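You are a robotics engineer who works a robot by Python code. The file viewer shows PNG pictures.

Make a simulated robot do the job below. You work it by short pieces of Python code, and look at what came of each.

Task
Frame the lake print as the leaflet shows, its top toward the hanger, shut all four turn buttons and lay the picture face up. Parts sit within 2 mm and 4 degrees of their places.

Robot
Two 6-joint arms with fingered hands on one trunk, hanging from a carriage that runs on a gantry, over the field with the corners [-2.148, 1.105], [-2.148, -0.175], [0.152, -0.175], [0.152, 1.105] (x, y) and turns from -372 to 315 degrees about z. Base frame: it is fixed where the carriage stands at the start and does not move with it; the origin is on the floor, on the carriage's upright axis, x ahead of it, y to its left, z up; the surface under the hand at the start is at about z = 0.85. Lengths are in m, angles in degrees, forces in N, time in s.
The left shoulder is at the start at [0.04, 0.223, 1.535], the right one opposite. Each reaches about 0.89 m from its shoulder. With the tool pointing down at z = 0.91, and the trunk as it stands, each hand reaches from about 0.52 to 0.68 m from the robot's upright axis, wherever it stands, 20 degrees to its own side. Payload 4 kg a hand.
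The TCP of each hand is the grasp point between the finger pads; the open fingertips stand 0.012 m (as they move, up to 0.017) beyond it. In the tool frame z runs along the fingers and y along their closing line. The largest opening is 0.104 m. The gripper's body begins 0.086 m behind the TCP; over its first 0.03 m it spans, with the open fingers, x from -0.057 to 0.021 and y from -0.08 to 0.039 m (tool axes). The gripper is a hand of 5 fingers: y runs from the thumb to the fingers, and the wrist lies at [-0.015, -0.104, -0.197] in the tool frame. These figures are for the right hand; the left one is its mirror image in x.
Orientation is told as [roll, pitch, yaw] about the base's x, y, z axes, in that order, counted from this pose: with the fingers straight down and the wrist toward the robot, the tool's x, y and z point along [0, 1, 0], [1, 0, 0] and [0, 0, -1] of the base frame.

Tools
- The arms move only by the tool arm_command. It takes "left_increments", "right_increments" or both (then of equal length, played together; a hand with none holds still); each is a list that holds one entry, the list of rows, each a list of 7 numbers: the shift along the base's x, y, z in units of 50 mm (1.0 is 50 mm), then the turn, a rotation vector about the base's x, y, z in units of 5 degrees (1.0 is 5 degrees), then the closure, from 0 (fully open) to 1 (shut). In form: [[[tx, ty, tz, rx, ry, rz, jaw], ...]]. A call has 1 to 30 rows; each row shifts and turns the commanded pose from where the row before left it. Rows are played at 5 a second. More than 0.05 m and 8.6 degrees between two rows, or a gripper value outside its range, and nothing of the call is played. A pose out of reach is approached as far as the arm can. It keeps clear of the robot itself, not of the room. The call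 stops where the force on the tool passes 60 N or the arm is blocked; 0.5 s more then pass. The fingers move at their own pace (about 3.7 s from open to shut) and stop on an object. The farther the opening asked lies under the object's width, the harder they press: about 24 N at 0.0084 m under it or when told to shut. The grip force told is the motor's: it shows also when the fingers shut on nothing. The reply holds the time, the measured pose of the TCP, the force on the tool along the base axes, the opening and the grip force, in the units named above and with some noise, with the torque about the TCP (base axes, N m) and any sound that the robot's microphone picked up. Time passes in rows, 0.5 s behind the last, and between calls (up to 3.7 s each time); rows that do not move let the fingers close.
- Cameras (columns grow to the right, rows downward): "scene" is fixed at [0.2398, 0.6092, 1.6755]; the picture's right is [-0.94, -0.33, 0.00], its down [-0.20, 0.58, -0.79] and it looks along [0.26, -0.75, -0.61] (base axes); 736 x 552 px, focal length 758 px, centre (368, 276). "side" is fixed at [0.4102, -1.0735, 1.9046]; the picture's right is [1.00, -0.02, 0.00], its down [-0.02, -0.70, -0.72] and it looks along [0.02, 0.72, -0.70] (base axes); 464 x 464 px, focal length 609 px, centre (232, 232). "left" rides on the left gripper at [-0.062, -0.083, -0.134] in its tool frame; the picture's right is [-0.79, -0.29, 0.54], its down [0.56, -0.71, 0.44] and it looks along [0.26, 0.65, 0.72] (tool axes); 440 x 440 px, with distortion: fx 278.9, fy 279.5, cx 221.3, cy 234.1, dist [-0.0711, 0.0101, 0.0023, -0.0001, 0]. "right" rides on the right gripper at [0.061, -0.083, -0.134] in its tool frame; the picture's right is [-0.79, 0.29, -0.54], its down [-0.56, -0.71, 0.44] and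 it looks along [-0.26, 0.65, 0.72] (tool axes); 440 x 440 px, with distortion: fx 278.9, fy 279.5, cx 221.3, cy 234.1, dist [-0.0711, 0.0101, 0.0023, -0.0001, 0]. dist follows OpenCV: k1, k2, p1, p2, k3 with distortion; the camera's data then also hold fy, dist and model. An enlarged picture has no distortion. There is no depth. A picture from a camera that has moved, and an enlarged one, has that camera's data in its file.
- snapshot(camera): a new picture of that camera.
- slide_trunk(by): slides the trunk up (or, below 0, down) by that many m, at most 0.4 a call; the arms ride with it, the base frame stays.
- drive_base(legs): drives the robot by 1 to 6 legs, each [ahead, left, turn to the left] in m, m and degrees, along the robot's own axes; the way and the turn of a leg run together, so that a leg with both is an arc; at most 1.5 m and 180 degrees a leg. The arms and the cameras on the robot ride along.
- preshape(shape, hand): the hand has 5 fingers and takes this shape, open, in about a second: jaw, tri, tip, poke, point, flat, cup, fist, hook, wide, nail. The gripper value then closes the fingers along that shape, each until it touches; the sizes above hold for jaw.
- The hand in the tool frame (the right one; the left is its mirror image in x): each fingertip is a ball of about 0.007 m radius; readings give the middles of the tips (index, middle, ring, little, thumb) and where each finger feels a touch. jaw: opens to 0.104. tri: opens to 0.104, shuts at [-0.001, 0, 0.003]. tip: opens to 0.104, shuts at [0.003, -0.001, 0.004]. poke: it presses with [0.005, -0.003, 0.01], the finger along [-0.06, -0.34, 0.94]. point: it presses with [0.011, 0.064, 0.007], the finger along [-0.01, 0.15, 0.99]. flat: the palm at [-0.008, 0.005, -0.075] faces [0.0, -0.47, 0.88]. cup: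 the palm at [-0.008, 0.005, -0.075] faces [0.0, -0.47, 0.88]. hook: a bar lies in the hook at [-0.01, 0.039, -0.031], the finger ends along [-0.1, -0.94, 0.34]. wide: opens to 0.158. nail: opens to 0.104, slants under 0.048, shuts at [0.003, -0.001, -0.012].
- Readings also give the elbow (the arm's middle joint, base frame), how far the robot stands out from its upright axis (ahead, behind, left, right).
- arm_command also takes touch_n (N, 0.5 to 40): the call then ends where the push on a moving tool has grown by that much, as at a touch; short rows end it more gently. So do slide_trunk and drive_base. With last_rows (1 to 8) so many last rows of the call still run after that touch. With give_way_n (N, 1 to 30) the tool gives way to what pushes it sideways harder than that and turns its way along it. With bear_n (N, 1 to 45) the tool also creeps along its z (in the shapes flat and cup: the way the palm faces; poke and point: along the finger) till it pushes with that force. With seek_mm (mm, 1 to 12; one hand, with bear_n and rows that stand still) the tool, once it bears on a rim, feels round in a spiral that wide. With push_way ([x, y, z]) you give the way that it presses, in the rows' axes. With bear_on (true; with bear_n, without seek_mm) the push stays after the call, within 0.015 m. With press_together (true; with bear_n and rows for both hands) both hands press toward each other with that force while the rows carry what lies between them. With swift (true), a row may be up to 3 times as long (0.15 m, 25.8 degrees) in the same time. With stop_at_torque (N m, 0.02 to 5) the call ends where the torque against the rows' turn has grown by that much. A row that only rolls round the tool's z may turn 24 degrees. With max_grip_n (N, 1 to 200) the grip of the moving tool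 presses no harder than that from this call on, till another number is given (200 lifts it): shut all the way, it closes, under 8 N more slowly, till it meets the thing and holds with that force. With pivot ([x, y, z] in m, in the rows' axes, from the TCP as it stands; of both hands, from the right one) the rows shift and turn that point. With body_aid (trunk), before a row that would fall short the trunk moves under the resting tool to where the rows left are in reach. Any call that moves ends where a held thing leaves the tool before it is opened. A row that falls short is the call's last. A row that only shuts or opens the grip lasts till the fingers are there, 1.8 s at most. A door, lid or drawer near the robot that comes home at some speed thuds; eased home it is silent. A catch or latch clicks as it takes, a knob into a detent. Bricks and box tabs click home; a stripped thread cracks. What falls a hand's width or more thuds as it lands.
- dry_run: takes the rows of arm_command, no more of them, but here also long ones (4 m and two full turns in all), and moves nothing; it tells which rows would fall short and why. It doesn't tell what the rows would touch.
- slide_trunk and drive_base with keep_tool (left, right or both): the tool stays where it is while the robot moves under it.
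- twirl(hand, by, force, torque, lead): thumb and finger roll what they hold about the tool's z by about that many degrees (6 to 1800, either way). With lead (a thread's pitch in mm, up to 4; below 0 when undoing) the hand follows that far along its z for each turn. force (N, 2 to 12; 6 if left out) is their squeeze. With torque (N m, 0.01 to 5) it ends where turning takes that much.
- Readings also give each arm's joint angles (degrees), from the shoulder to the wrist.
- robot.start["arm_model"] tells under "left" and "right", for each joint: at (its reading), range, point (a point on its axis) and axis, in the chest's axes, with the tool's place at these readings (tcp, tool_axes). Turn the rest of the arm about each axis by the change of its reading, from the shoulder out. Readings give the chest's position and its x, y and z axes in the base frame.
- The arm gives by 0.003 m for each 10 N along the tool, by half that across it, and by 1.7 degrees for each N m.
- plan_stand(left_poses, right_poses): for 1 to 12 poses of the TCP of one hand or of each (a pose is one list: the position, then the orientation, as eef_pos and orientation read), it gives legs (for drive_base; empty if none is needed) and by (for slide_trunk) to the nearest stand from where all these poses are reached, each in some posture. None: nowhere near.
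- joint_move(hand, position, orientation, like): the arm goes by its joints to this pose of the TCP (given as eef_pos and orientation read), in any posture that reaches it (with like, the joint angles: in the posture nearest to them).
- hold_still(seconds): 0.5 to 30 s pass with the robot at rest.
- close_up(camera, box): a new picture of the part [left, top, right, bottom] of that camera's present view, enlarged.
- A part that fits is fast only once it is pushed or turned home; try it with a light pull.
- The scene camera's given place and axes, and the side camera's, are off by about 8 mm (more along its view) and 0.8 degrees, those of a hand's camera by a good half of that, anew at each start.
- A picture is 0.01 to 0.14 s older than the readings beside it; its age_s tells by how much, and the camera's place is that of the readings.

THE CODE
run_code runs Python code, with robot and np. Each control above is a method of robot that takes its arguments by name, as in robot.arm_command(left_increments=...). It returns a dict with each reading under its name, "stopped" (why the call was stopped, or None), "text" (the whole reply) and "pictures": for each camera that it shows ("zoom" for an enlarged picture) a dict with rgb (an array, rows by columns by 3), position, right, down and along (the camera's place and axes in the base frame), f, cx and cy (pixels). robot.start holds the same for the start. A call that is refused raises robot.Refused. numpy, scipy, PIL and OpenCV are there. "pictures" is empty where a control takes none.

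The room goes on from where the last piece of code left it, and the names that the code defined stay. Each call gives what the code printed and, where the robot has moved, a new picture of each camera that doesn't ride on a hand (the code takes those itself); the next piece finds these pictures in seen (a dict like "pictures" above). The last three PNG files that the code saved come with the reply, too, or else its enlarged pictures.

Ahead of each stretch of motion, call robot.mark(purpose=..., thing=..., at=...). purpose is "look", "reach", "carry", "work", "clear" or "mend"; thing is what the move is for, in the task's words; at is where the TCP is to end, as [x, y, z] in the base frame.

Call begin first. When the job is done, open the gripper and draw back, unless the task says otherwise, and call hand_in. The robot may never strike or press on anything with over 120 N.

Request:
begin()

```text
The code runs in /workdir/runs/start0.
t: 0.0
left_eef_pos: [0.5925, 0.4251, 1.1176]
left_orientation: [0.1, 0.0, 0.0]
left_contact_force: [-0.8, -0.3, 0.1]
left_moment: [0.03, -0.03, 0.02]
left_finger_gap: 0.1035
left_grip_force: 0.1
left_shape: jaw
left_fingertips: [[-0.0111, 0.058, 0.0036], [0.01, 0.059, 0.0044], [0.0319, 0.0595, -0.0001], [0.0545, 0.0554, -0.0174], [0.0, -0.0591, 0.0019]]
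left_joint angles: [22.0, 22.5, 0.0, 84.8, 23.2, -70.2, -2.1]
left_elbow: [0.1861, 0.3578, 1.2516]
right_eef_pos: [0.3996, -0.4781, 1.1165]
right_orientation: [0.1, -0.1, 0.0]
right_contact_force: [1.2, 0.0, 0.6]
right_moment: [0.02, -0.01, -0.01]
right_finger_gap: 0.1037
right_grip_force: 0.1
right_shape: jaw
right_fingertips: [[0.0109, 0.058, 0.0034], [-0.0099, 0.0586, 0.0038], [-0.0308, 0.059, -0.0001], [-0.0551, 0.0549, -0.0178], [0.0003, -0.0585, 0.0023]]
right_joint angles: [-35.0, 71.4, 0.0, 115.6, 30.5, -35.3, 44.9]
right_elbow: [0.0012, -0.5467, 1.4294]
trunk travel left (down, up): [-0.708, 0.092]
robot x, y, heading: [0.0002, -0.0025, -0.1]
stands out: [0.668, 0.094, 0.487, 0.625]
chest position: [0.0003, -0.0002, 1.5336]
chest axes: [[1.0, 0.0, 0.0], [0.0, 1.0, 0.0], [0.0, 0.0, 1.0]]
at 0 s; pictures: scene, side
```

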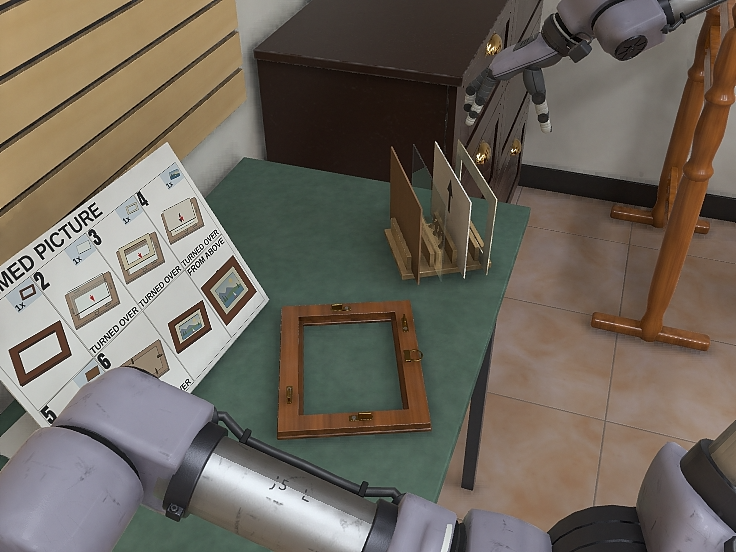

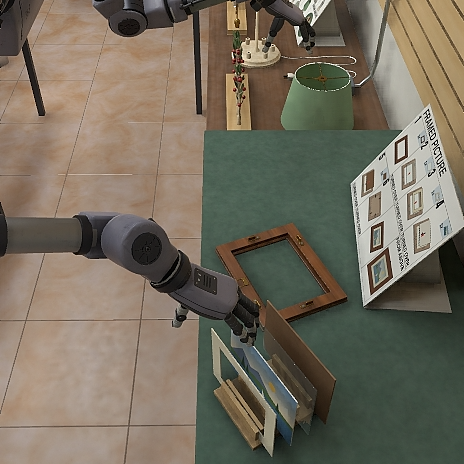

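```python
from PIL import Image
import cv2, json
print(robot.start.keys())
print(json.dumps(robot.start['arm_model'],default=str))
def save(p,name,scale=1):
    im=Image.fromarray(p['rgb'] if isinstance(p,dict) else p)
    if scale!=1: im=im.resize((int(im.width*scale),int(im.height*scale)),Image.LANCZOS)
    im.save(name)
z1=robot.close_up(camera='scene',box=[0,130,290,450])
print(z1['text']); print({k:v for k,v in z1['pictures']['zoom'].items() if k!='rgb'}, z1['pictures']['zoom']['rgb'].shape)
z2=robot.close_up(camera='side',box=[340,95,464,320])
z3=robot.close_up(camera='scene',box=[260,285,450,450])
```

```text
dict_keys(['stopped', 'text', 't', 'left_eef_pos', 'left_orientation', 'left_contact_force', 'left_moment', 'left_finger_gap', 'left_grip_force', 'left_shape', 'left_fingertips', 'left_joint angles', 'left_elbow', 'right_eef_pos', 'right_orientation', 'right_contact_force', 'right_moment', 'right_finger_gap', 'right_grip_force', 'right_shape', 'right_fingertips', 'right_joint angles', 'right_elbow', 'trunk travel left (down, up)', 'robot x, y, heading', 'stands out', 'chest position', 'chest axes', 'pictures', 'arm_model'])
{"left": {"at": [22.0, 22.53, 0.0, 84.78, 23.16, -70.2, -2.12], "range": [[-66.0, 170.0], [-23.0, 147.0], [0.0, 0.0], [2.0, 144.0], [-164.0, 164.0], [-115.0, 115.0], [-172.0, 172.0]], "point": [[0.04, 0.1524, 0.0], [0.04, 0.223, 0.0], [0.0757, 0.2625, -0.0884], [0.1872, 0.3548, -0.2834], [0.2894, 0.3698, -0.281], [0.4881, 0.4397, -0.2204], [0.5212, 0.4397, -0.2643]], "axis": [[0.0, -1.0, 0.0], [0.9272, 0.0, 0.3747], [0.0, 0.0, 0.0], [0.1436, -0.9237, -0.3552], [-0.9548, -0.0348, -0.2953], [0.0296, -0.9993, 0.0223], [-0.6018, 0.0, 0.7987]], "slides": [false, false, false, false, false, false, false], "tcp": [0.5925, 0.4247, -0.4176], "tool_axes":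 [[0.0, 1.0, 0.0001], [1.0, 0.0, -0.0001], [-0.0001, 0.0001, -1.0]]}, "right": {"at": [-35.0, 71.41, 0.0, 115.55, 30.5, -35.33, 44.85], "range": [[-66.0, 170.0], [-23.0, 147.0], [0.0, 0.0], [2.0, 144.0], [-164.0, 164.0], [-115.0, 115.0], [-172.0, 172.0]], "point": [[0.04, -0.1523, 0.0], [0.04, -0.223, 0.0], [0.0211, -0.3208, -0.0269], [0.0019, -0.5492, -0.1072], [0.0884, -0.5346, -0.1618], [0.2955, -0.4931, -0.2203], [0.3286, -0.4931, -0.2643]], "axis": [[0.0, -1.0, 0.0], [-0.8192, 0.0, 0.5735], [0.0, 0.0, 0.0], [0.5436, -0.3188, 0.7764], [0.8179, 0.4088, -0.4048], [0.564, -0.7087, 0.4238], [0.6016, 0.001, -0.7988]], "slides": [false, false, false, false, false, false, false], "tcp": [0.3999, -0.4779, -0.4176], "tool_axes": [[-0.0008, 1.0, 0.0006], [1.0, 0.0008, -0.0003], [-0.0003, 0.0006, -1.0]]}}
1.73 times; it has an f, cx and cy of its own
{'position': array([0.2398, 0.6092, 1.6755]), 'right': array([-0.9426, -0.3339,  0.    ]), 'down': array([-0.2039,  0.5758, -0.7918]), 'along': array([ 0.2644, -0.7463, -0.6108]), 'f': 1308.1, 'cx': 634.8, 'cy': 251.8, 'age_s': 0.084} (552, 736, 3)
at 0 s; pictures: 002_zoom.png, 003_zoom.png, 004_zoom.png
```

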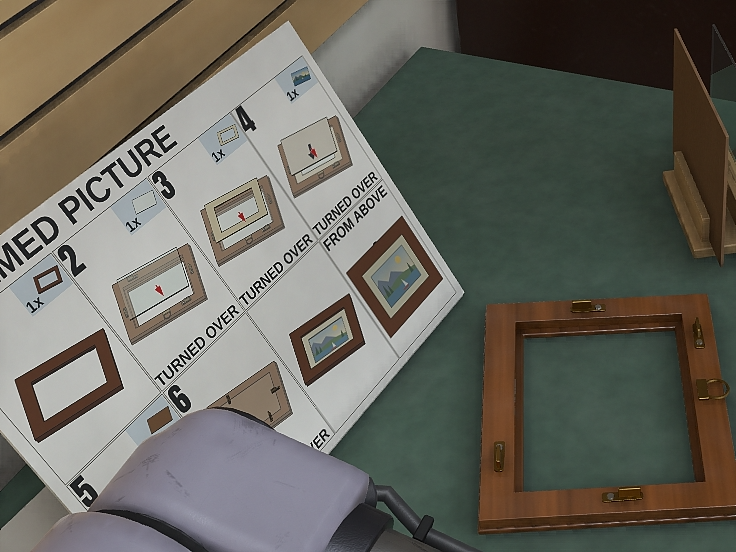

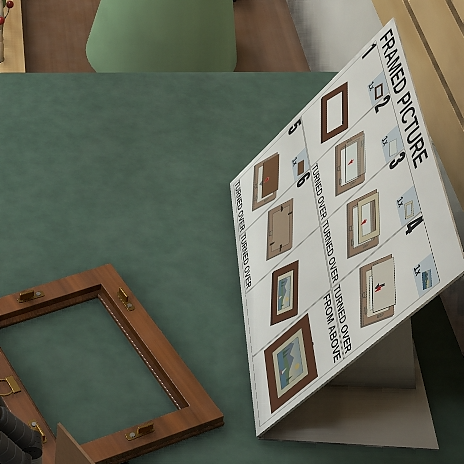

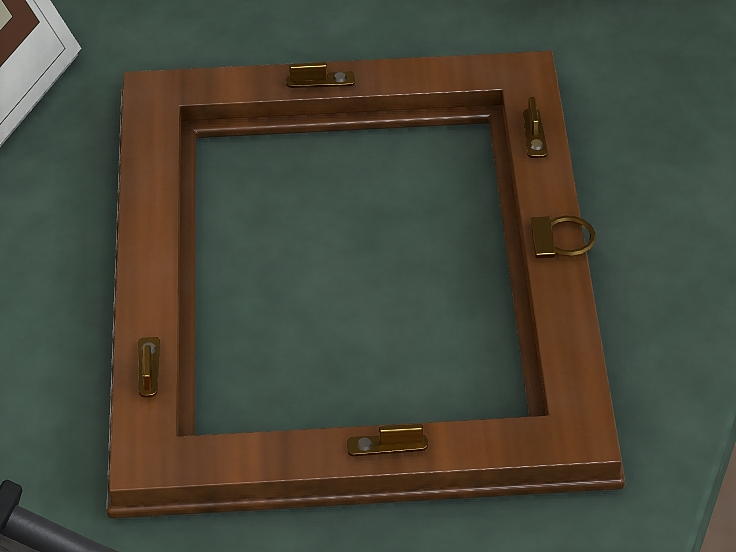

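```python
zf_scene=z3['pictures']['zoom']
a=robot.close_up(camera='scene',box=[100,150,230,290])
b=robot.close_up(camera='scene',box=[360,125,520,295]); zr_scene=b['pictures']['zoom']
c=robot.close_up(camera='side',box=[190,290,360,464]); zr_side=c['pictures']['zoom']
```

```text
at 0 s; pictures: 005_zoom.png, 006_zoom.png, 007_zoom.png
```

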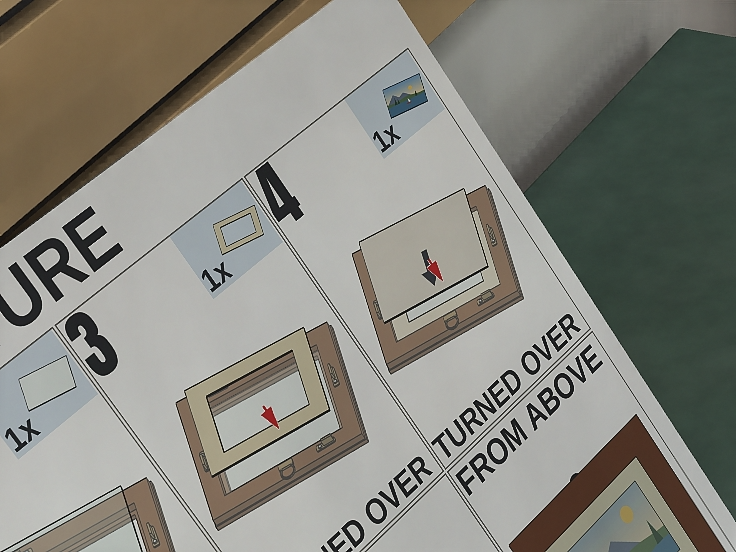

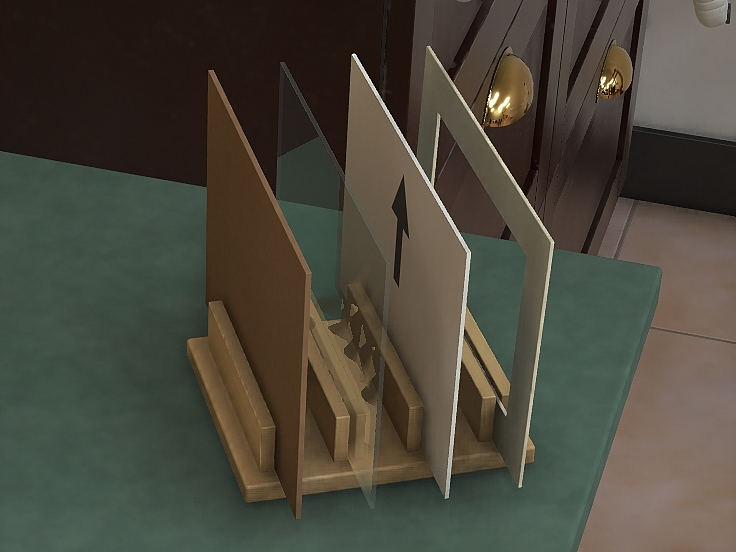

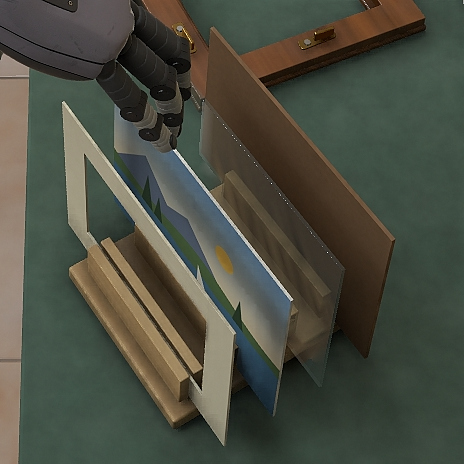

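```python
c=robot.close_up(camera='side',box=[205,205,360,345]); zf_side=c['pictures']['zoom']
a=robot.close_up(camera='side',box=[345,155,425,235])
a=robot.close_up(camera='scene',box=[150,245,270,365])
```

```text
at 0 s; pictures: 008_zoom.png, 009_zoom.png, 010_zoom.png
```

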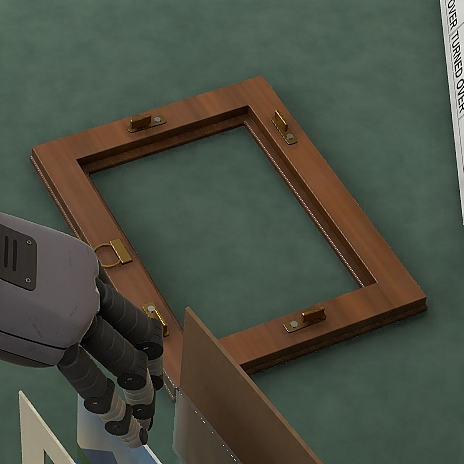

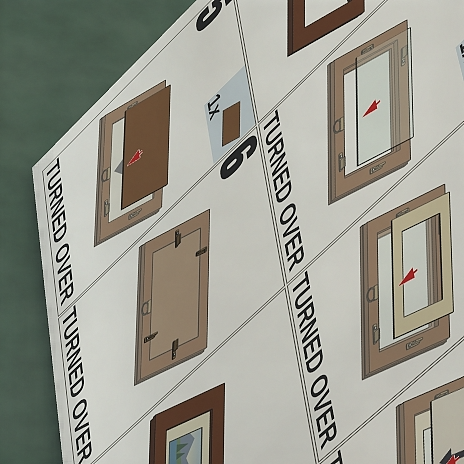

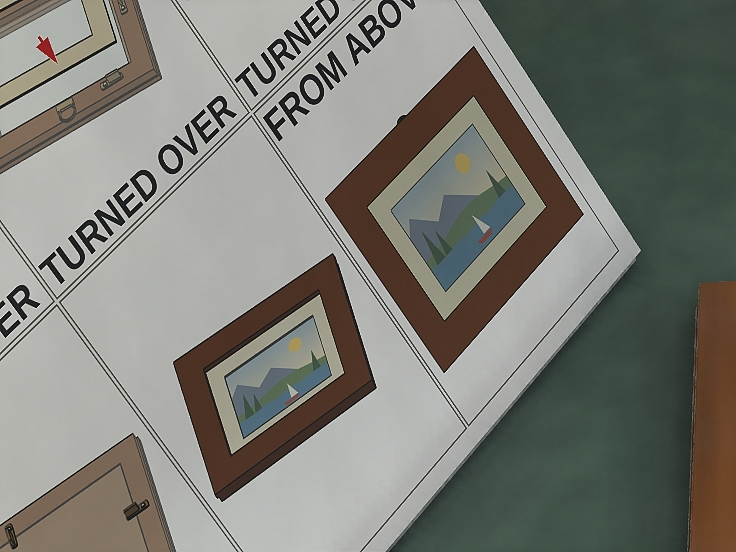

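```python
l=robot.snapshot(camera='left'); r=robot.snapshot(camera='right')
print(l['text']); print({k:v for k,v in r['pictures']['right'].items() if k!='rgb'})
save(l['pictures']['left'],'l.png',2); save(r['pictures']['right'],'r.png',2)
```

```text
taken
{'position': array([ 0.3162, -0.4163,  1.2514]), 'right': array([ 0.2887, -0.7891,  0.5422]), 'down': array([-0.7065, -0.5577, -0.4356]), 'along': array([ 0.6462, -0.2573, -0.7186]), 'f': 278.9, 'cx': 221.3, 'cy': 234.1, 'fy': 279.5, 'dist': array([-0.0711,  0.0101,  0.0023, -0.0001,  0.    ]), 'model': 'radial', 'age_s': 0.097}
at 0 s; pictures: l.png, r.png
```

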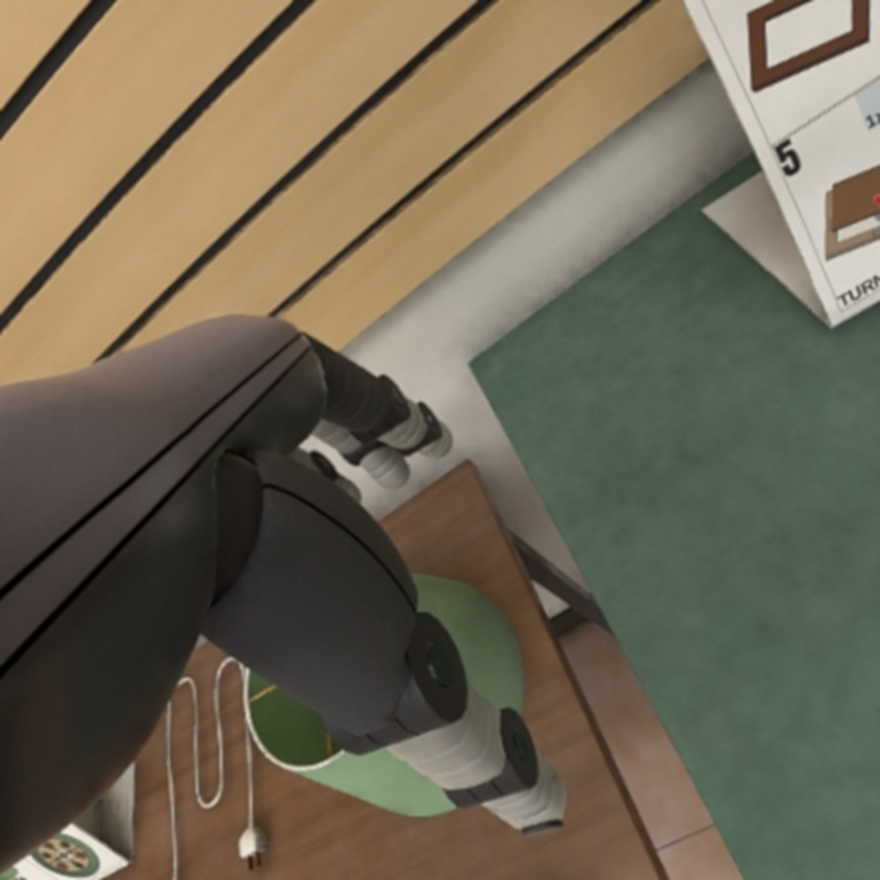

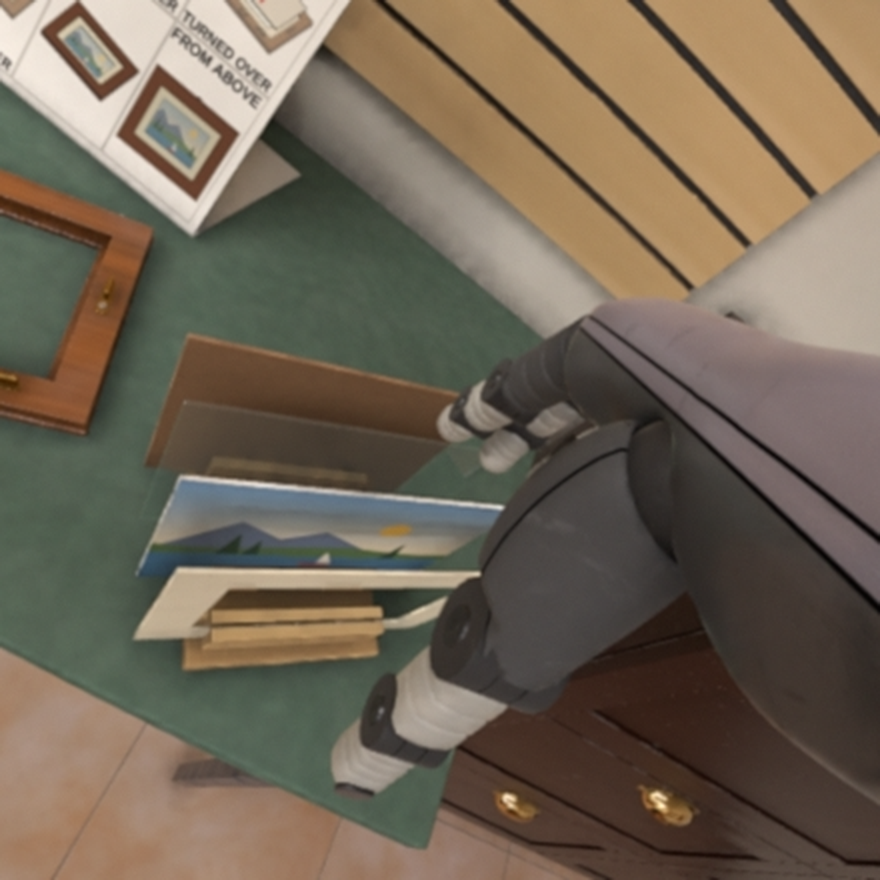

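```python
np.set_printoptions(precision=4,suppress=True,linewidth=160)
from scipy.spatial.transform import Rotation as Rot
from scipy.optimize import least_squares
def ray(p,u,v):
    if 'dist' in p and p.get('dist') is not None:
        K=np.array([[p['f'],0,p['cx']],[0,p['fy'],p['cy']],[0,0,1]])
        x,y=cv2.undistortPoints(np.array([[[u,v]]],float),K,np.array(p['dist']))[0,0]
    else:
        x=(u-p['cx'])/p['f']; y=(v-p['cy'])/p['f']
    d=np.array(p['right'])*x+np.array(p['down'])*y+np.array(p['along'])
    return np.array(p['position']),d/np.linalg.norm(d)
def onz(p,u,v,z):
    o,d=ray(p,u,v); return o+d*(z-o[2])/d[2]
def tri(*obs):
    A=np.zeros((3,3));b=np.zeros(3);rs=[ray(*o) for o in obs]
    for o,d in rs:
        M=np.eye(3)-np.outer(d,d);A+=M;b+=M@o
    X=np.linalg.solve(A,b)
    return X,[round(1000*np.linalg.norm(np.cross(X-o,d)),1) for o,d in rs]
R0=r['pictures']['right']
for n,a,b in [('frame outer far(-y)+x',(124,72),(426,296)),('outer +y +x',(109,491),(261,76)),('outer +y -x',(620,461),(32,147)),
              ('inner -y +x',(180,106),(377,282)),('inner +y +x',(177,436),(248,105)),('inner +y -x',(549,415),(76,159))]:
    print(n,tri((zf_scene,*a),(zf_side,*b)))
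for n,a,b in [('back top +y',(308,273),(212,27)),('back top -y',(211,70),(393,238)),('glass top -y',(282,63),(344,266)),('glass top +y',(386,262),(203,101)),
              ('print top -y',(354,54),(291,300)),('mat top -y',(429,46),(235,333)),('mat top +y',(552,241),(63,102)),('mat bot +y',(521,487),(69,224))]:
    print(n,tri((zr_scene,*a),(zr_side,*b)))
a=robot.close_up(camera='right',box=[50,150,270,370]); zr_right=a['pictures']['zoom']
a=robot.close_up(camera='right',box=[0,80,150,230]); zf_right=a['pictures']['zoom']
print({k:v for k,v in zf_right.items() if k!='rgb'})
save(zr_right,'a.png',2);save(zf_right,'b.png',2)
```

```text
frame outer far(-y)+x (array([ 0.6821, -0.2307,  0.8872]), [np.float64(2.6), np.float64(2.6)])
outer +y +x (array([0.5828, 0.0066, 0.8831]), [np.float64(0.1), np.float64(0.1)])
outer +y -x (array([ 0.3937, -0.0743,  0.8869]), [np.float64(1.7), np.float64(1.7)])
inner -y +x (array([ 0.6476, -0.217 ,  0.8871]), [np.float64(1.7), np.float64(1.7)])
inner +y +x (array([ 0.5686, -0.0285,  0.8844]), [np.float64(0.3), np.float64(0.3)])
inner +y -x (array([ 0.428 , -0.0884,  0.8871]), [np.float64(1.5), np.float64(1.5)])
back top +y (array([ 0.4934, -0.3603,  1.0363]), [np.float64(1.4), np.float64(1.4)])
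back top -y (array([ 0.5956, -0.5312,  1.0403]), [np.float64(4.0), np.float64(4.0)])
glass top -y (array([ 0.5623, -0.5507,  1.0411]), [np.float64(3.2), np.float64(3.2)])
glass top +y (array([ 0.4761, -0.4116,  1.0183]), [np.float64(7.5), np.float64(7.5)])
print top -y (array([ 0.528 , -0.5731,  1.0416]), [np.float64(3.2), np.float64(3.2)])
mat top -y (array([ 0.4922, -0.5946,  1.0425]), [np.float64(2.3), np.float64(2.3)])
mat top +y (array([ 0.3898, -0.424 ,  1.039 ]), [np.float64(0.1), np.float64(0.1)])
mat bot +y (array([ 0.3903, -0.4211,  0.8897]), [np.float64(0.2), np.float64(0.2)])
{'position': array([ 0.3162, -0.4163,  1.2514]), 'right': array([ 0.2887, -0.7891,  0.5422]), 'down': array([-0.7065, -0.5577, -0.4356]), 'along': array([ 0.6462, -0.2573, -0.7186]), 'f': 741.0, 'cx': 630.2, 'cy': 445.4, 'age_s': 0.097}
at 0 s; pictures: a.png, b.png
```

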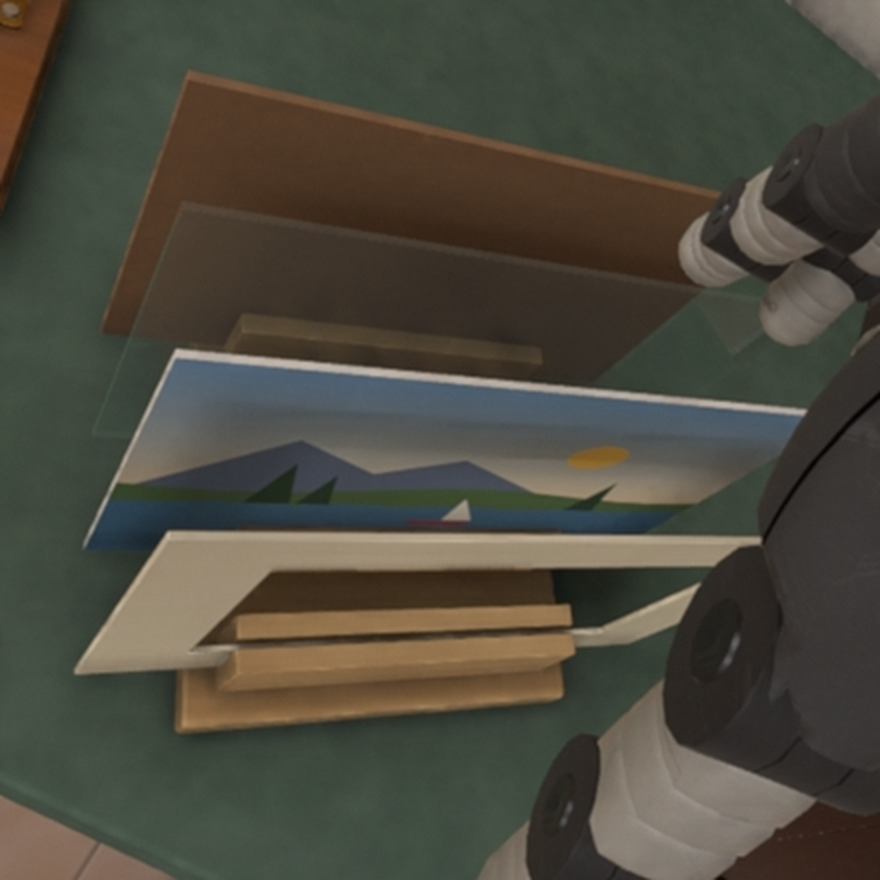

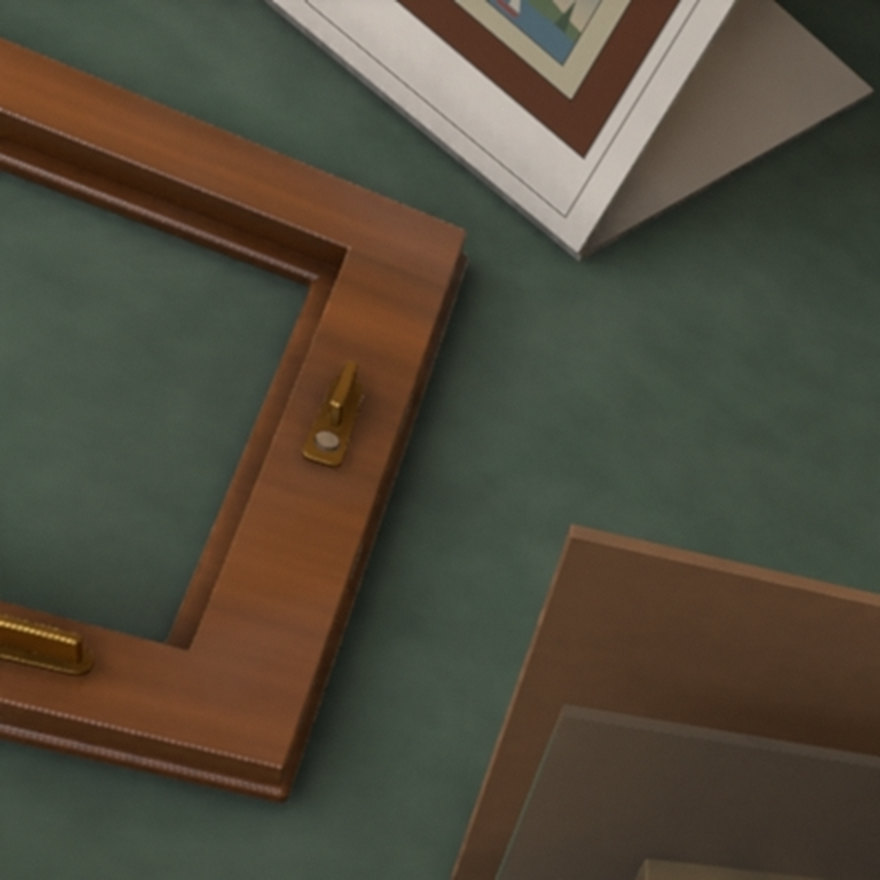

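```python
RB=np.array([[0,1,0],[1,0,0],[0,0,-1]],float).T
def o2R(o): return Rot.from_euler('xyz',o,degrees=True).as_matrix()@RB
def R2o(R): return Rot.from_matrix(R@RB.T).as_euler('xyz',degrees=True)
def pose(s,h): return np.array(s[h+'_eef_pos'],float),o2R(s[h+'_orientation'])
def proj(p,X):
    X=np.atleast_2d(X)-np.array(p['position'])
    x=X@np.array(p['right']);y=X@np.array(p['down']);z=X@np.array(p['along'])
    x=x/z;y=y/z
    if p.get('dist') is not None:
        k1,k2,p1,p2,k3=p['dist'];r2=x*x+y*y;q=1+k1*r2+k2*r2*r2
        x,y=x*q+2*p1*x*y+p2*(r2+2*x*x),y*q+p1*(r2+2*y*y)+2*p2*x*y
        return np.c_[x*p['f']+p['cx'],y*p['fy']+p['cy']]
    return np.c_[x*p['f']+p['cx'],y*p['f']+p['cy']]
def tips(s,h):
    P,R=pose(s,h); return P+np.array(s[h+'_fingertips'])@R.T
S0=robot.start
a=robot.close_up(camera='scene',box=[440,20,600,140]); zh_scene=a['pictures']['zoom']; print(a.keys())
a=robot.close_up(camera='side',box=[165,260,275,370]); zh_side=a['pictures']['zoom']
a=robot.close_up(camera='right',box=[130,180,360,410]); zh_right=a['pictures']['zoom']
def drawtips(p,T,name,sc=2):
    im=cv2.resize(p['rgb'],None,fx=sc,fy=sc,interpolation=cv2.INTER_CUBIC)
    for X,uv in zip(T,proj(p,T)):
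        rr=0.007*p['f']/((X-p['position'])@p['along'])
        cv2.circle(im,tuple(int(round(c*sc)) for c in uv),int(rr*sc),(255,0,0),1)
    save(im,name)
drawtips(zh_scene,tips(S0,'right'),'a.png',1.5);drawtips(zh_side,tips(S0,'right'),'b.png');drawtips(zh_right,tips(S0,'right'),'c.png')
```

```text
dict_keys(['stopped', 'text', '4.60 times; it has an f, cx and cy of its own', 'pictures'])
at 0 s; pictures: a.png, b.png, c.png
```

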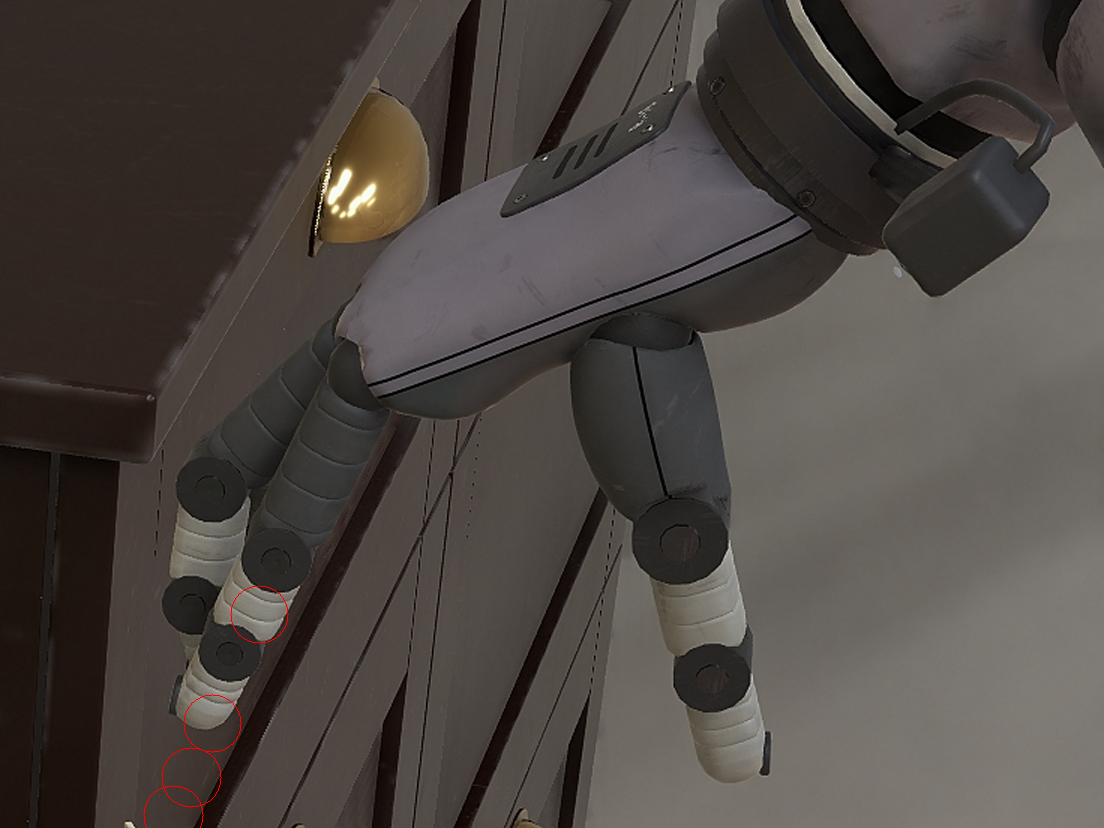

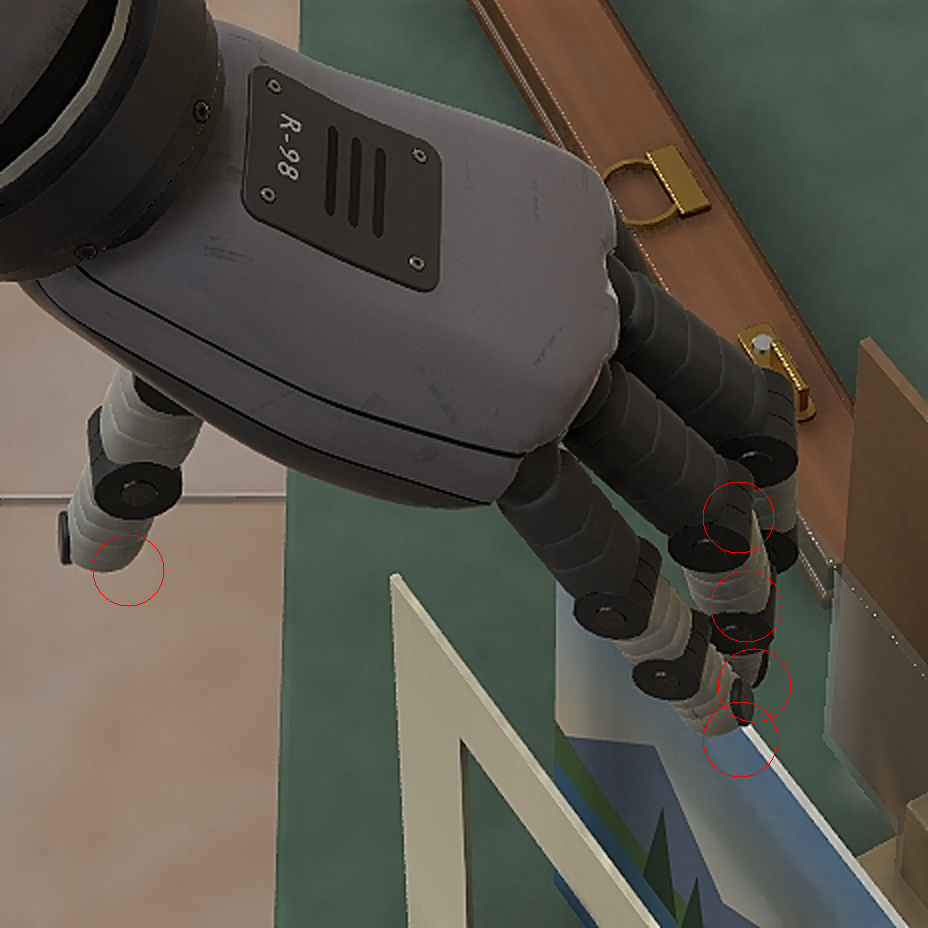

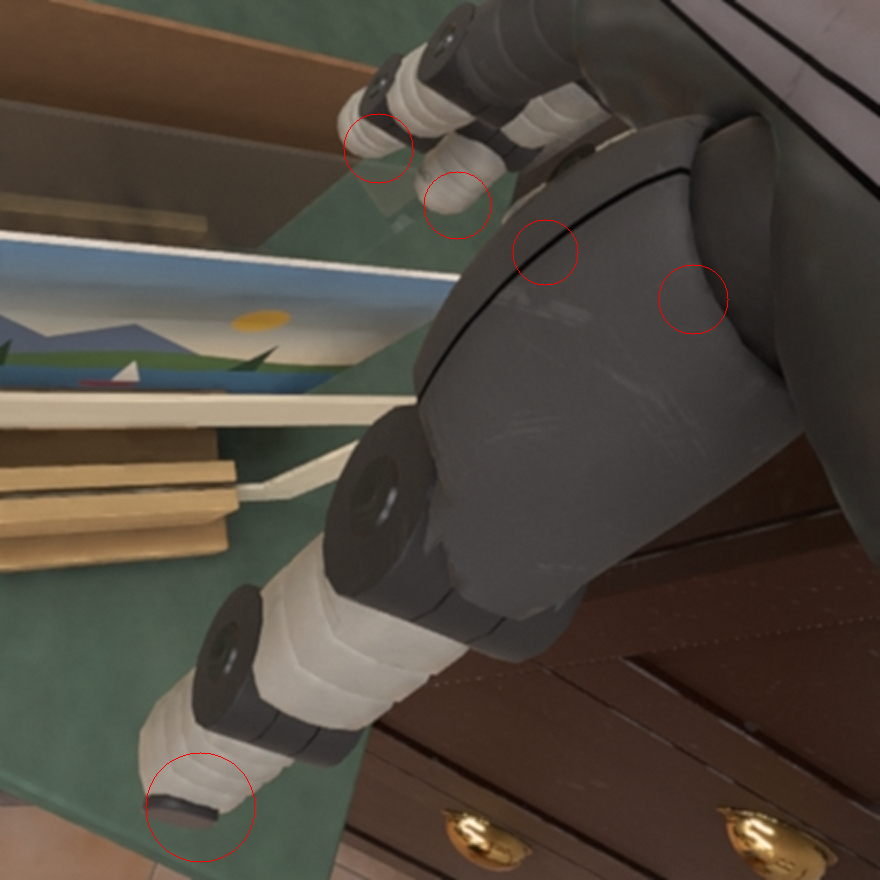

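```python
a=robot.close_up(camera='side',box=[245,0,325,80]); zl_side=a['pictures']['zoom']
drawtips(zl_side,tips(S0,'left'),'a.png')
a=robot.close_up(camera='left',box=[140,190,380,430]); zl_left=a['pictures']['zoom']
drawtips(zl_left,tips(S0,'left'),'b.png')
L0=l['pictures']['left']
def crops(items,name,half=20,sc=6,cols=5):
    tiles=[]
    for lab,p,u,v in items:
        M=np.array([[sc,0,sc*(half-u)+ (sc-1)/2],[0,sc,sc*(half-v)+(sc-1)/2]],float)
        t=cv2.warpAffine(p['rgb'],M,(2*half*sc,2*half*sc),flags=cv2.INTER_CUBIC)
        t=np.clip(255*(t/255.)**0.7,0,255).astype(np.uint8)
        c=half*sc
        for d in [(1,0),(-1,0),(0,1),(0,-1)]:
            cv2.line(t,(c+d[0]*4,c+d[1]*4),(c+d[0]*12,c+d[1]*12),(0,255,255),1)
        cv2.putText(t,f'{lab} {u:.0f},{v:.0f}',(2,14),0,0.45,(255,255,0),1)
        cv2.rectangle(t,(0,0),(2*c-1,2*c-1),(0,0,0),1)
        tiles.append(t)
    while len(tiles)%cols: tiles.append(np.zeros_like(tiles[0]))
    save(np.vstack([np.hstack(tiles[i:i+cols]) for i in range(0,len(tiles),cols)]),name)
Sc=S0['pictures']['scene'];Sd=S0['pictures']['side']
# frame corners: name Fo/Fi + (u sign: +far from hanger) + (v sign: + toward +y)
OBS=[('Fo+-','scene',zf_scene,124,72),('Fo++','scene',zf_scene,109,491),('Fo-+','scene',zf_scene,620,461),('Fo--','scene',zf_scene,553,51),
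('Fi+-','scene',zf_scene,180,106),('Fi++','scene',zf_scene,177,436),('Fi-+','scene',zf_scene,549,415),('Fi--','scene',zf_scene,503,89),
('Fo+-','side',zf_side,426,296),('Fo++','side',zf_side,261,76),('Fo-+','side',zf_side,32,147),('Fi+-','side',zf_side,377,282),('Fi++','side',zf_side,248,105),('Fi-+','side',zf_side,76,159),
('Fo+-','right',zf_right,232,115),('Fo--','right',zf_right,141,384),('Fi+-','right',zf_right,174.5,124),('Fi--','right',zf_right,94.5,324.5),
('S0t+','scene',zr_scene,308,273),('S0t-','scene',zr_scene,211,70),('S0b+','scene',zr_scene,299,518),('S1t-','scene',zr_scene,282,63),('S1t+','scene',zr_scene,388,262),('S1b+','scene',zr_scene,373,508),
('S2t-','scene',zr_scene,354,54),('S2t+','scene',zr_scene,469,252),('S2b+','scene',zr_scene,447,498),('S3t-','scene',zr_scene,429,46),('S3t+','scene',zr_scene,552,241),('S3b+','scene',zr_scene,521,487),
('S0t+','side',zr_side,212,27),('S0t-','side',zr_side,393,238),('S0b-','side',zr_side,366,358),('S1t-','side',zr_side,344,266),('S1b-','side',zr_side,321,387),('S2t-','side',zr_side,291,300),('S2b-','side',zr_side,274,416),('S3t-','side',zr_side,235,333),('S3t+','side',zr_side,63,102),('S3b-','side',zr_side,225,446),('S3b+','side',zr_side,69,224),
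('S0t+','right',zr_right,94.5,37),('S0b+','right',zr_right,52,165),('S1t+','right',zr_right,91,103),('S1b+','right',zr_right,47,216),('S2t+','right',zr_right,87.5,177),('S2b+','right',zr_right,42,273),('S3t+','right',zr_right,83,267.5),('S3b+','right',zr_right,37.5,336)]
crops([(n+c[:2],p,u,v) for n,c,p,u,v in OBS],'c.png',half=12,sc=7,cols=7)
```

```text
at 0 s; pictures: a.png, b.png, c.png
```

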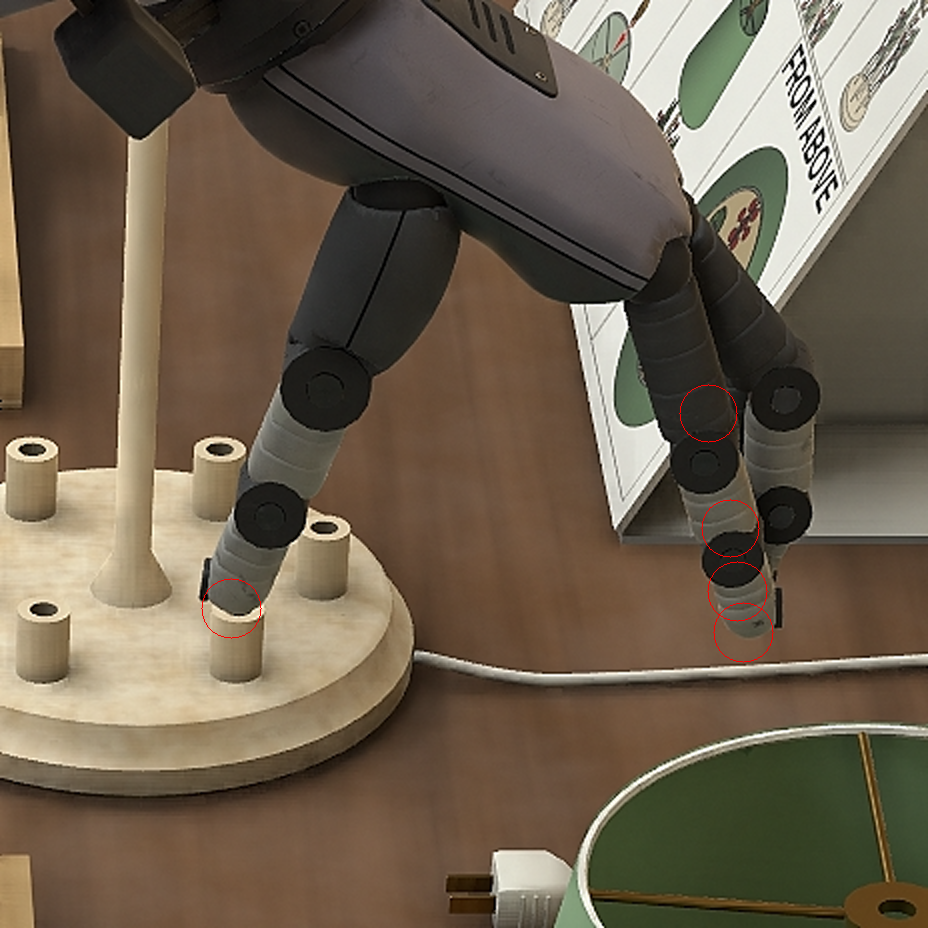

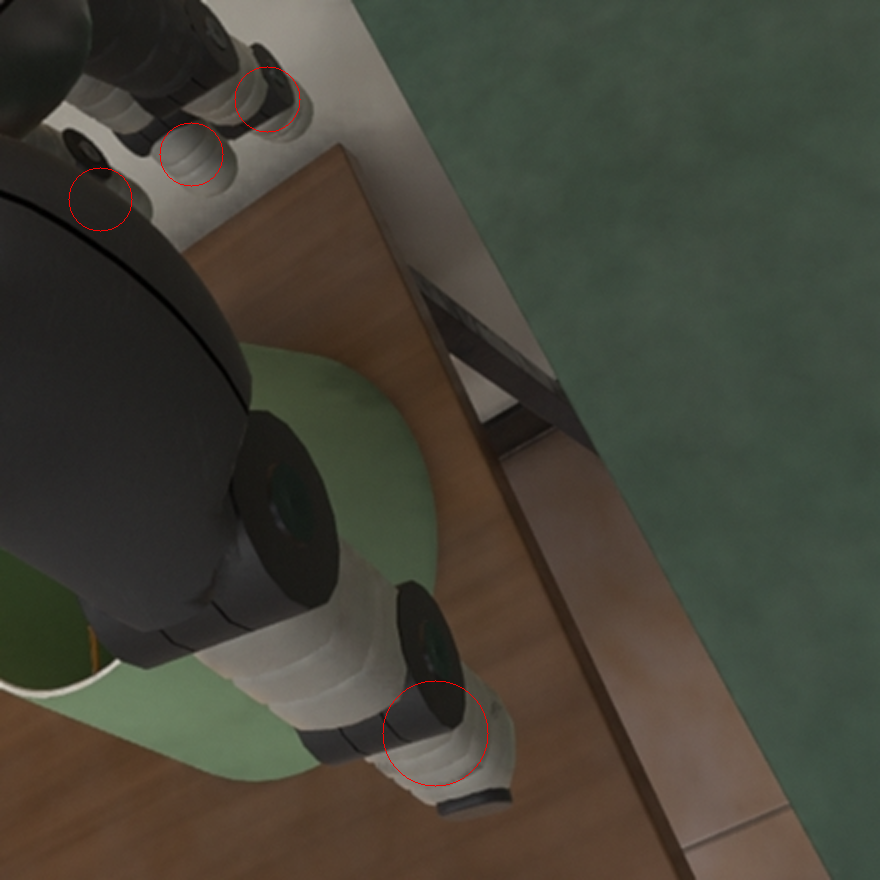

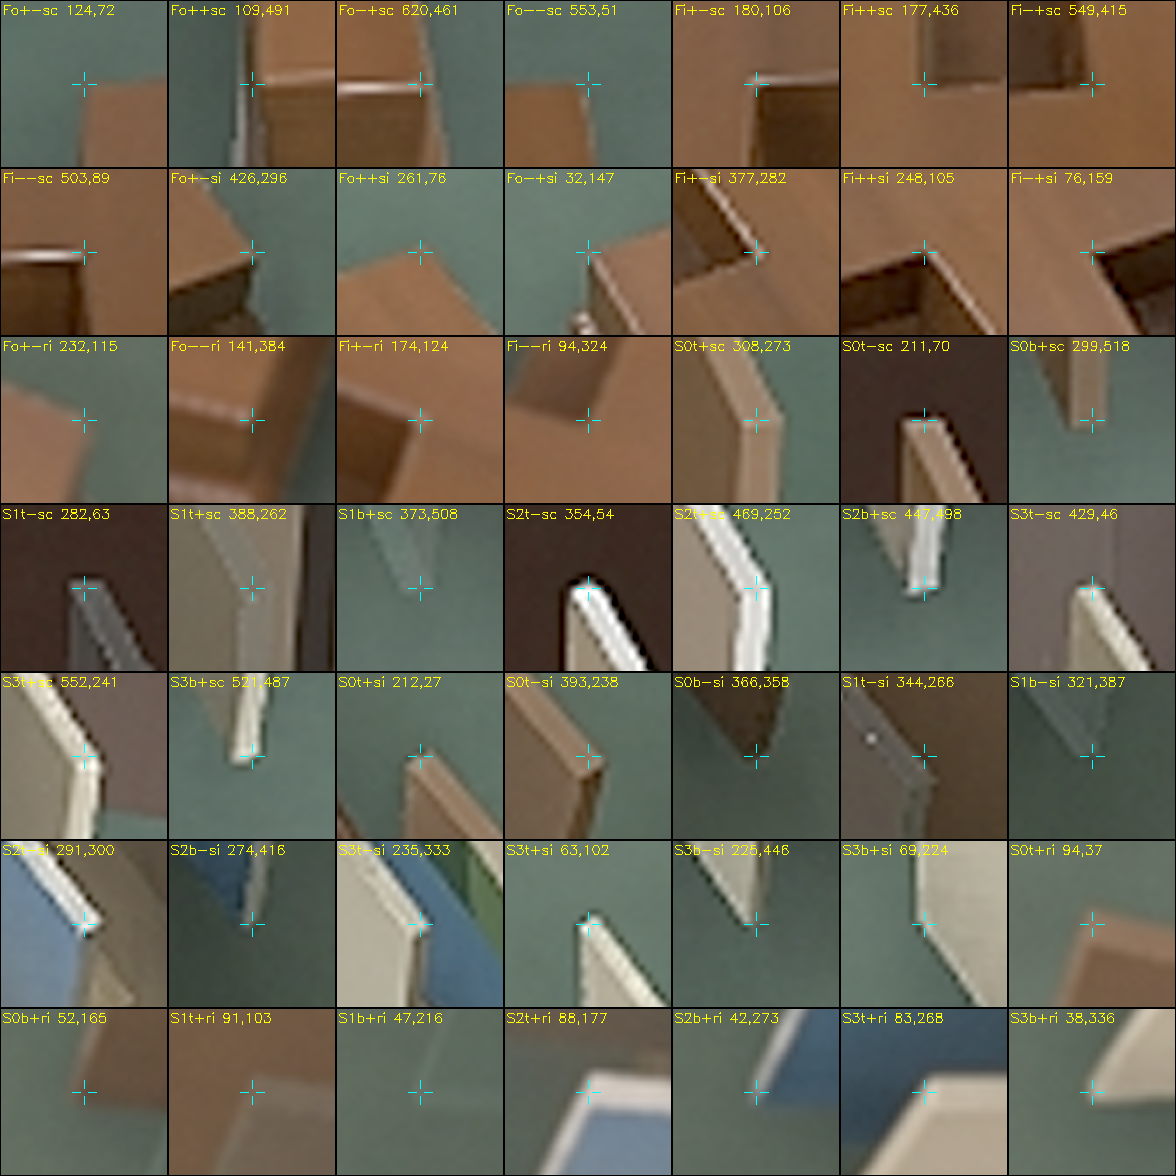

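```python
def corr(p,c):
    q=dict(p); A=np.c_[p['right'],p['down'],p['along']]
    U,_,Vt=np.linalg.svd(A);A=U@Vt
    q['position']=np.array(p['position'])+A@c[:3]
    B=A@Rot.from_rotvec(c[3:]).as_matrix()
    q['right'],q['down'],q['along']=B.T
    return q
OBS=[o if not(o[0]=='S1t-' and o[1]=='side') else ('S1t-','side',zr_side,344,269) for o in OBS]
TIPO=[('scene',zh_scene,S0,'right',0,208/1.5,700/1.5),('scene',zh_scene,S0,'right',4,730/1.5,752/1.5),
('side',zh_side,S0,'right',4,52,268),('side',zh_side,S0,'right',3,357,351),('side',zl_side,S0,'left',4,119,292),('side',zl_side,S0,'left',0,374,305),
('right',zh_right,S0,'right',0,186,62),('right',zh_right,S0,'right',1,224,90),('right',zh_right,S0,'right',4,97,379),
('left',zl_left,S0,'left',0,141,55),('left',zl_left,S0,'left',1,103,82),('left',zl_left,S0,'left',4,231,379)]
d2r=np.pi/180
PAR={'scene':np.zeros(6),'side':np.zeros(6),'right':np.zeros(6),'left':np.zeros(6),'F':np.array([0.54,-0.15,23*d2r]),'Fd':np.array([0.875,0.205,0.257,0.153,0.204]),
 'Sd':np.array([0.2,0.15,0.87]),'tipz':np.zeros(1)}
for i in range(4): PAR['S%d'%i]=np.array([0.545-0.0345*i,-0.446-0.021*i,31*d2r,0])
PRI={'scene':[.008,.008,.014,.8*d2r,.8*d2r,.8*d2r],'side':[.008,.008,.014,.8*d2r,.8*d2r,.8*d2r],'right':[.004,.004,.007]+[.45*d2r]*3,'left':[.004,.004,.007]+[.45*d2r]*3,'tipz':[0.002]}
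sg={'+':1,'-':-1}
def point(n,P):
    if n in P: return P[n]
    if n[0] in 'FGHIJ':
        x,y,a=P[n[0]];z,oh,ow,ih,iw=P['Fd'];h,w=(oh,ow) if n[1]=='o' else (ih,iw)
        return np.array([x,y,z])+sg[n[2]]*h/2*np.array([np.cos(a),np.sin(a),0])+sg[n[3]]*w/2*np.array([-np.sin(a),np.cos(a),0])
    if n[0]=='S':
        x,y,a,le=P[n[:2]];w,h,z=P['Sd'];u=np.array([np.cos(a),np.sin(a),0]);v=np.array([-np.sin(a),np.cos(a),0])
        return np.array([x,y,z])+sg[n[3]]*w/2*v+(h*(np.array([0,0,np.cos(le)])+u*np.sin(le)) if n[2]=='t' else 0)
EXTRA=[]
def solve(verbose=True):
    keys=list(PAR);sz=[len(PAR[k]) for k in keys];ix=np.cumsum([0]+sz)
    def un(x): return {k:x[ix[i]:ix[i+1]] for i,k in enumerate(keys)}
    def res(x,show=False):
        P=un(x);out=[];cache={}
        def cam(c,p):
            if id(p) not in cache:
                q=corr(p,P[c])
                if 'view' in p: q=corr(q,P[p['view']])
                cache[id(p)]=q
            return cache[id(p)]
        for n,c,p,u,v in OBS:
            e=(proj(cam(c,p),point(n,P))[0]-[u,v]);out+=list(e/1.0)
            if show and np.abs(e).max()>2: print('  res',n,c,p.get('view'),e)
        for c,p,s,h,i,u,v in TIPO:
            X=tips(s,h)[i]+pose(s,h)[1][:,2]*P['tipz'][0];q=cam(c,p)
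            e=(proj(q,X)[0]-[u,v])/q['f']*((X-q['position'])@q['along']);out+=list(e/0.001)
            if show and np.abs(e).max()>0.0012: print('  tip',c,h,i,e*1000)
        for k,s in PRI.items(): out+=list(P[k]/np.array(s))
        for f in EXTRA: out+=list(f(P))
        return np.array(out)
    x0=np.concatenate([PAR[k] for k in keys]);r=least_squares(res,x0,x_scale=0.01,method='lm')
    sd=un(np.sqrt(np.diag(np.linalg.pinv(r.jac.T@r.jac))));PAR.update(un(r.x));res(r.x,True)
    print('cost',2*r.cost,'n',len(r.fun)-len(x0))
    if verbose:
        for k in keys: print(k,PAR[k],'+-',sd[k])
solve()
```

```text
tip right right 4 [-0.214  -1.2112]
cost 28.83537143725011 n 95
scene [-0.0012  0.004   0.0134 -0.0149 -0.0054  0.0106] +- [0.0024 0.003  0.0046 0.0024 0.0021 0.0015]
side [ 0.0048  0.0026 -0.0038 -0.003  -0.0011 -0.0091] +- [0.0022 0.0025 0.0033 0.0018 0.0018 0.0016]
right [ 0.0022  0.0039 -0.0051 -0.0037 -0.0049 -0.0019] +- [0.0011 0.001  0.0016 0.0023 0.0019 0.0021]
left [-0.0028 -0.0019  0.0017  0.0014 -0.0017  0.0005] +- [0.0016 0.0017 0.0021 0.0073 0.0069 0.0069]
F [ 0.5439 -0.1436  0.4025] +- [0.0008 0.0011 0.0016]
Fd [0.8671 0.2068 0.2578 0.1534 0.2049] +- [0.0024 0.0009 0.001  0.0007 0.0008]
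Sd [0.2019 0.1513 0.8626] +- [0.0007 0.0008 0.0023]
tipz [0.0002] +- [0.0017]
S0 [ 0.5508 -0.4367  0.544   0.0016] +- [0.0009 0.0007 0.003  0.0036]
S1 [ 0.5172 -0.4572  0.5451 -0.0004] +- [0.0008 0.0007 0.0031 0.0037]
S2 [ 0.4829 -0.4778  0.5439 -0.0031] +- [0.0007 0.0007 0.003  0.0036]
S3 [ 0.4484 -0.4987  0.5441 -0.0149] +- [0.0007 0.0007 0.0028 0.0032]
at 0 s; pictures: none, as the robot has not moved
```

```python
def C(p,c):
    q=corr(p,PAR[c])
    return corr(q,PAR[p['view']]) if 'view' in p else q
def zoom(cam,X,half,snap=None):
    base={'scene':Sc,'side':Sd}.get(cam) if snap is None else snap
    u,v=proj(C(base,cam),X)[0]
    H,W=base['rgb'].shape[:2]; hx=half*W/H
    u=np.clip(u,hx,W-hx);v=np.clip(v,half,H-half)
    return robot.close_up(camera=cam,box=[int(u-hx),int(v-half),int(u+hx),int(v+half)])['pictures']['zoom']
def FT(k='F'):
    x,y,a=PAR[k]; return np.array([x,y,PAR['Fd'][0]]),Rot.from_euler('z',a).as_matrix()
def f2b(q,k='F'): o,R=FT(k); return o+np.array(q,float)@R.T
def b2f(X,k='F'): o,R=FT(k); return (np.array(X)-o)@R
za=zoom('scene',f2b([-0.06,-0.08,0]),46); zb=zoom('scene',f2b([0.05,0.1,0]),46); zc=zoom('side',f2b([0.055,-0.1,0]),39)
save(za,'a.png',1.5);save(zb,'b.png',1.5);save(zc,'c.png',2)
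```

```text
at 0 s; pictures: a.png, b.png, c.png
```

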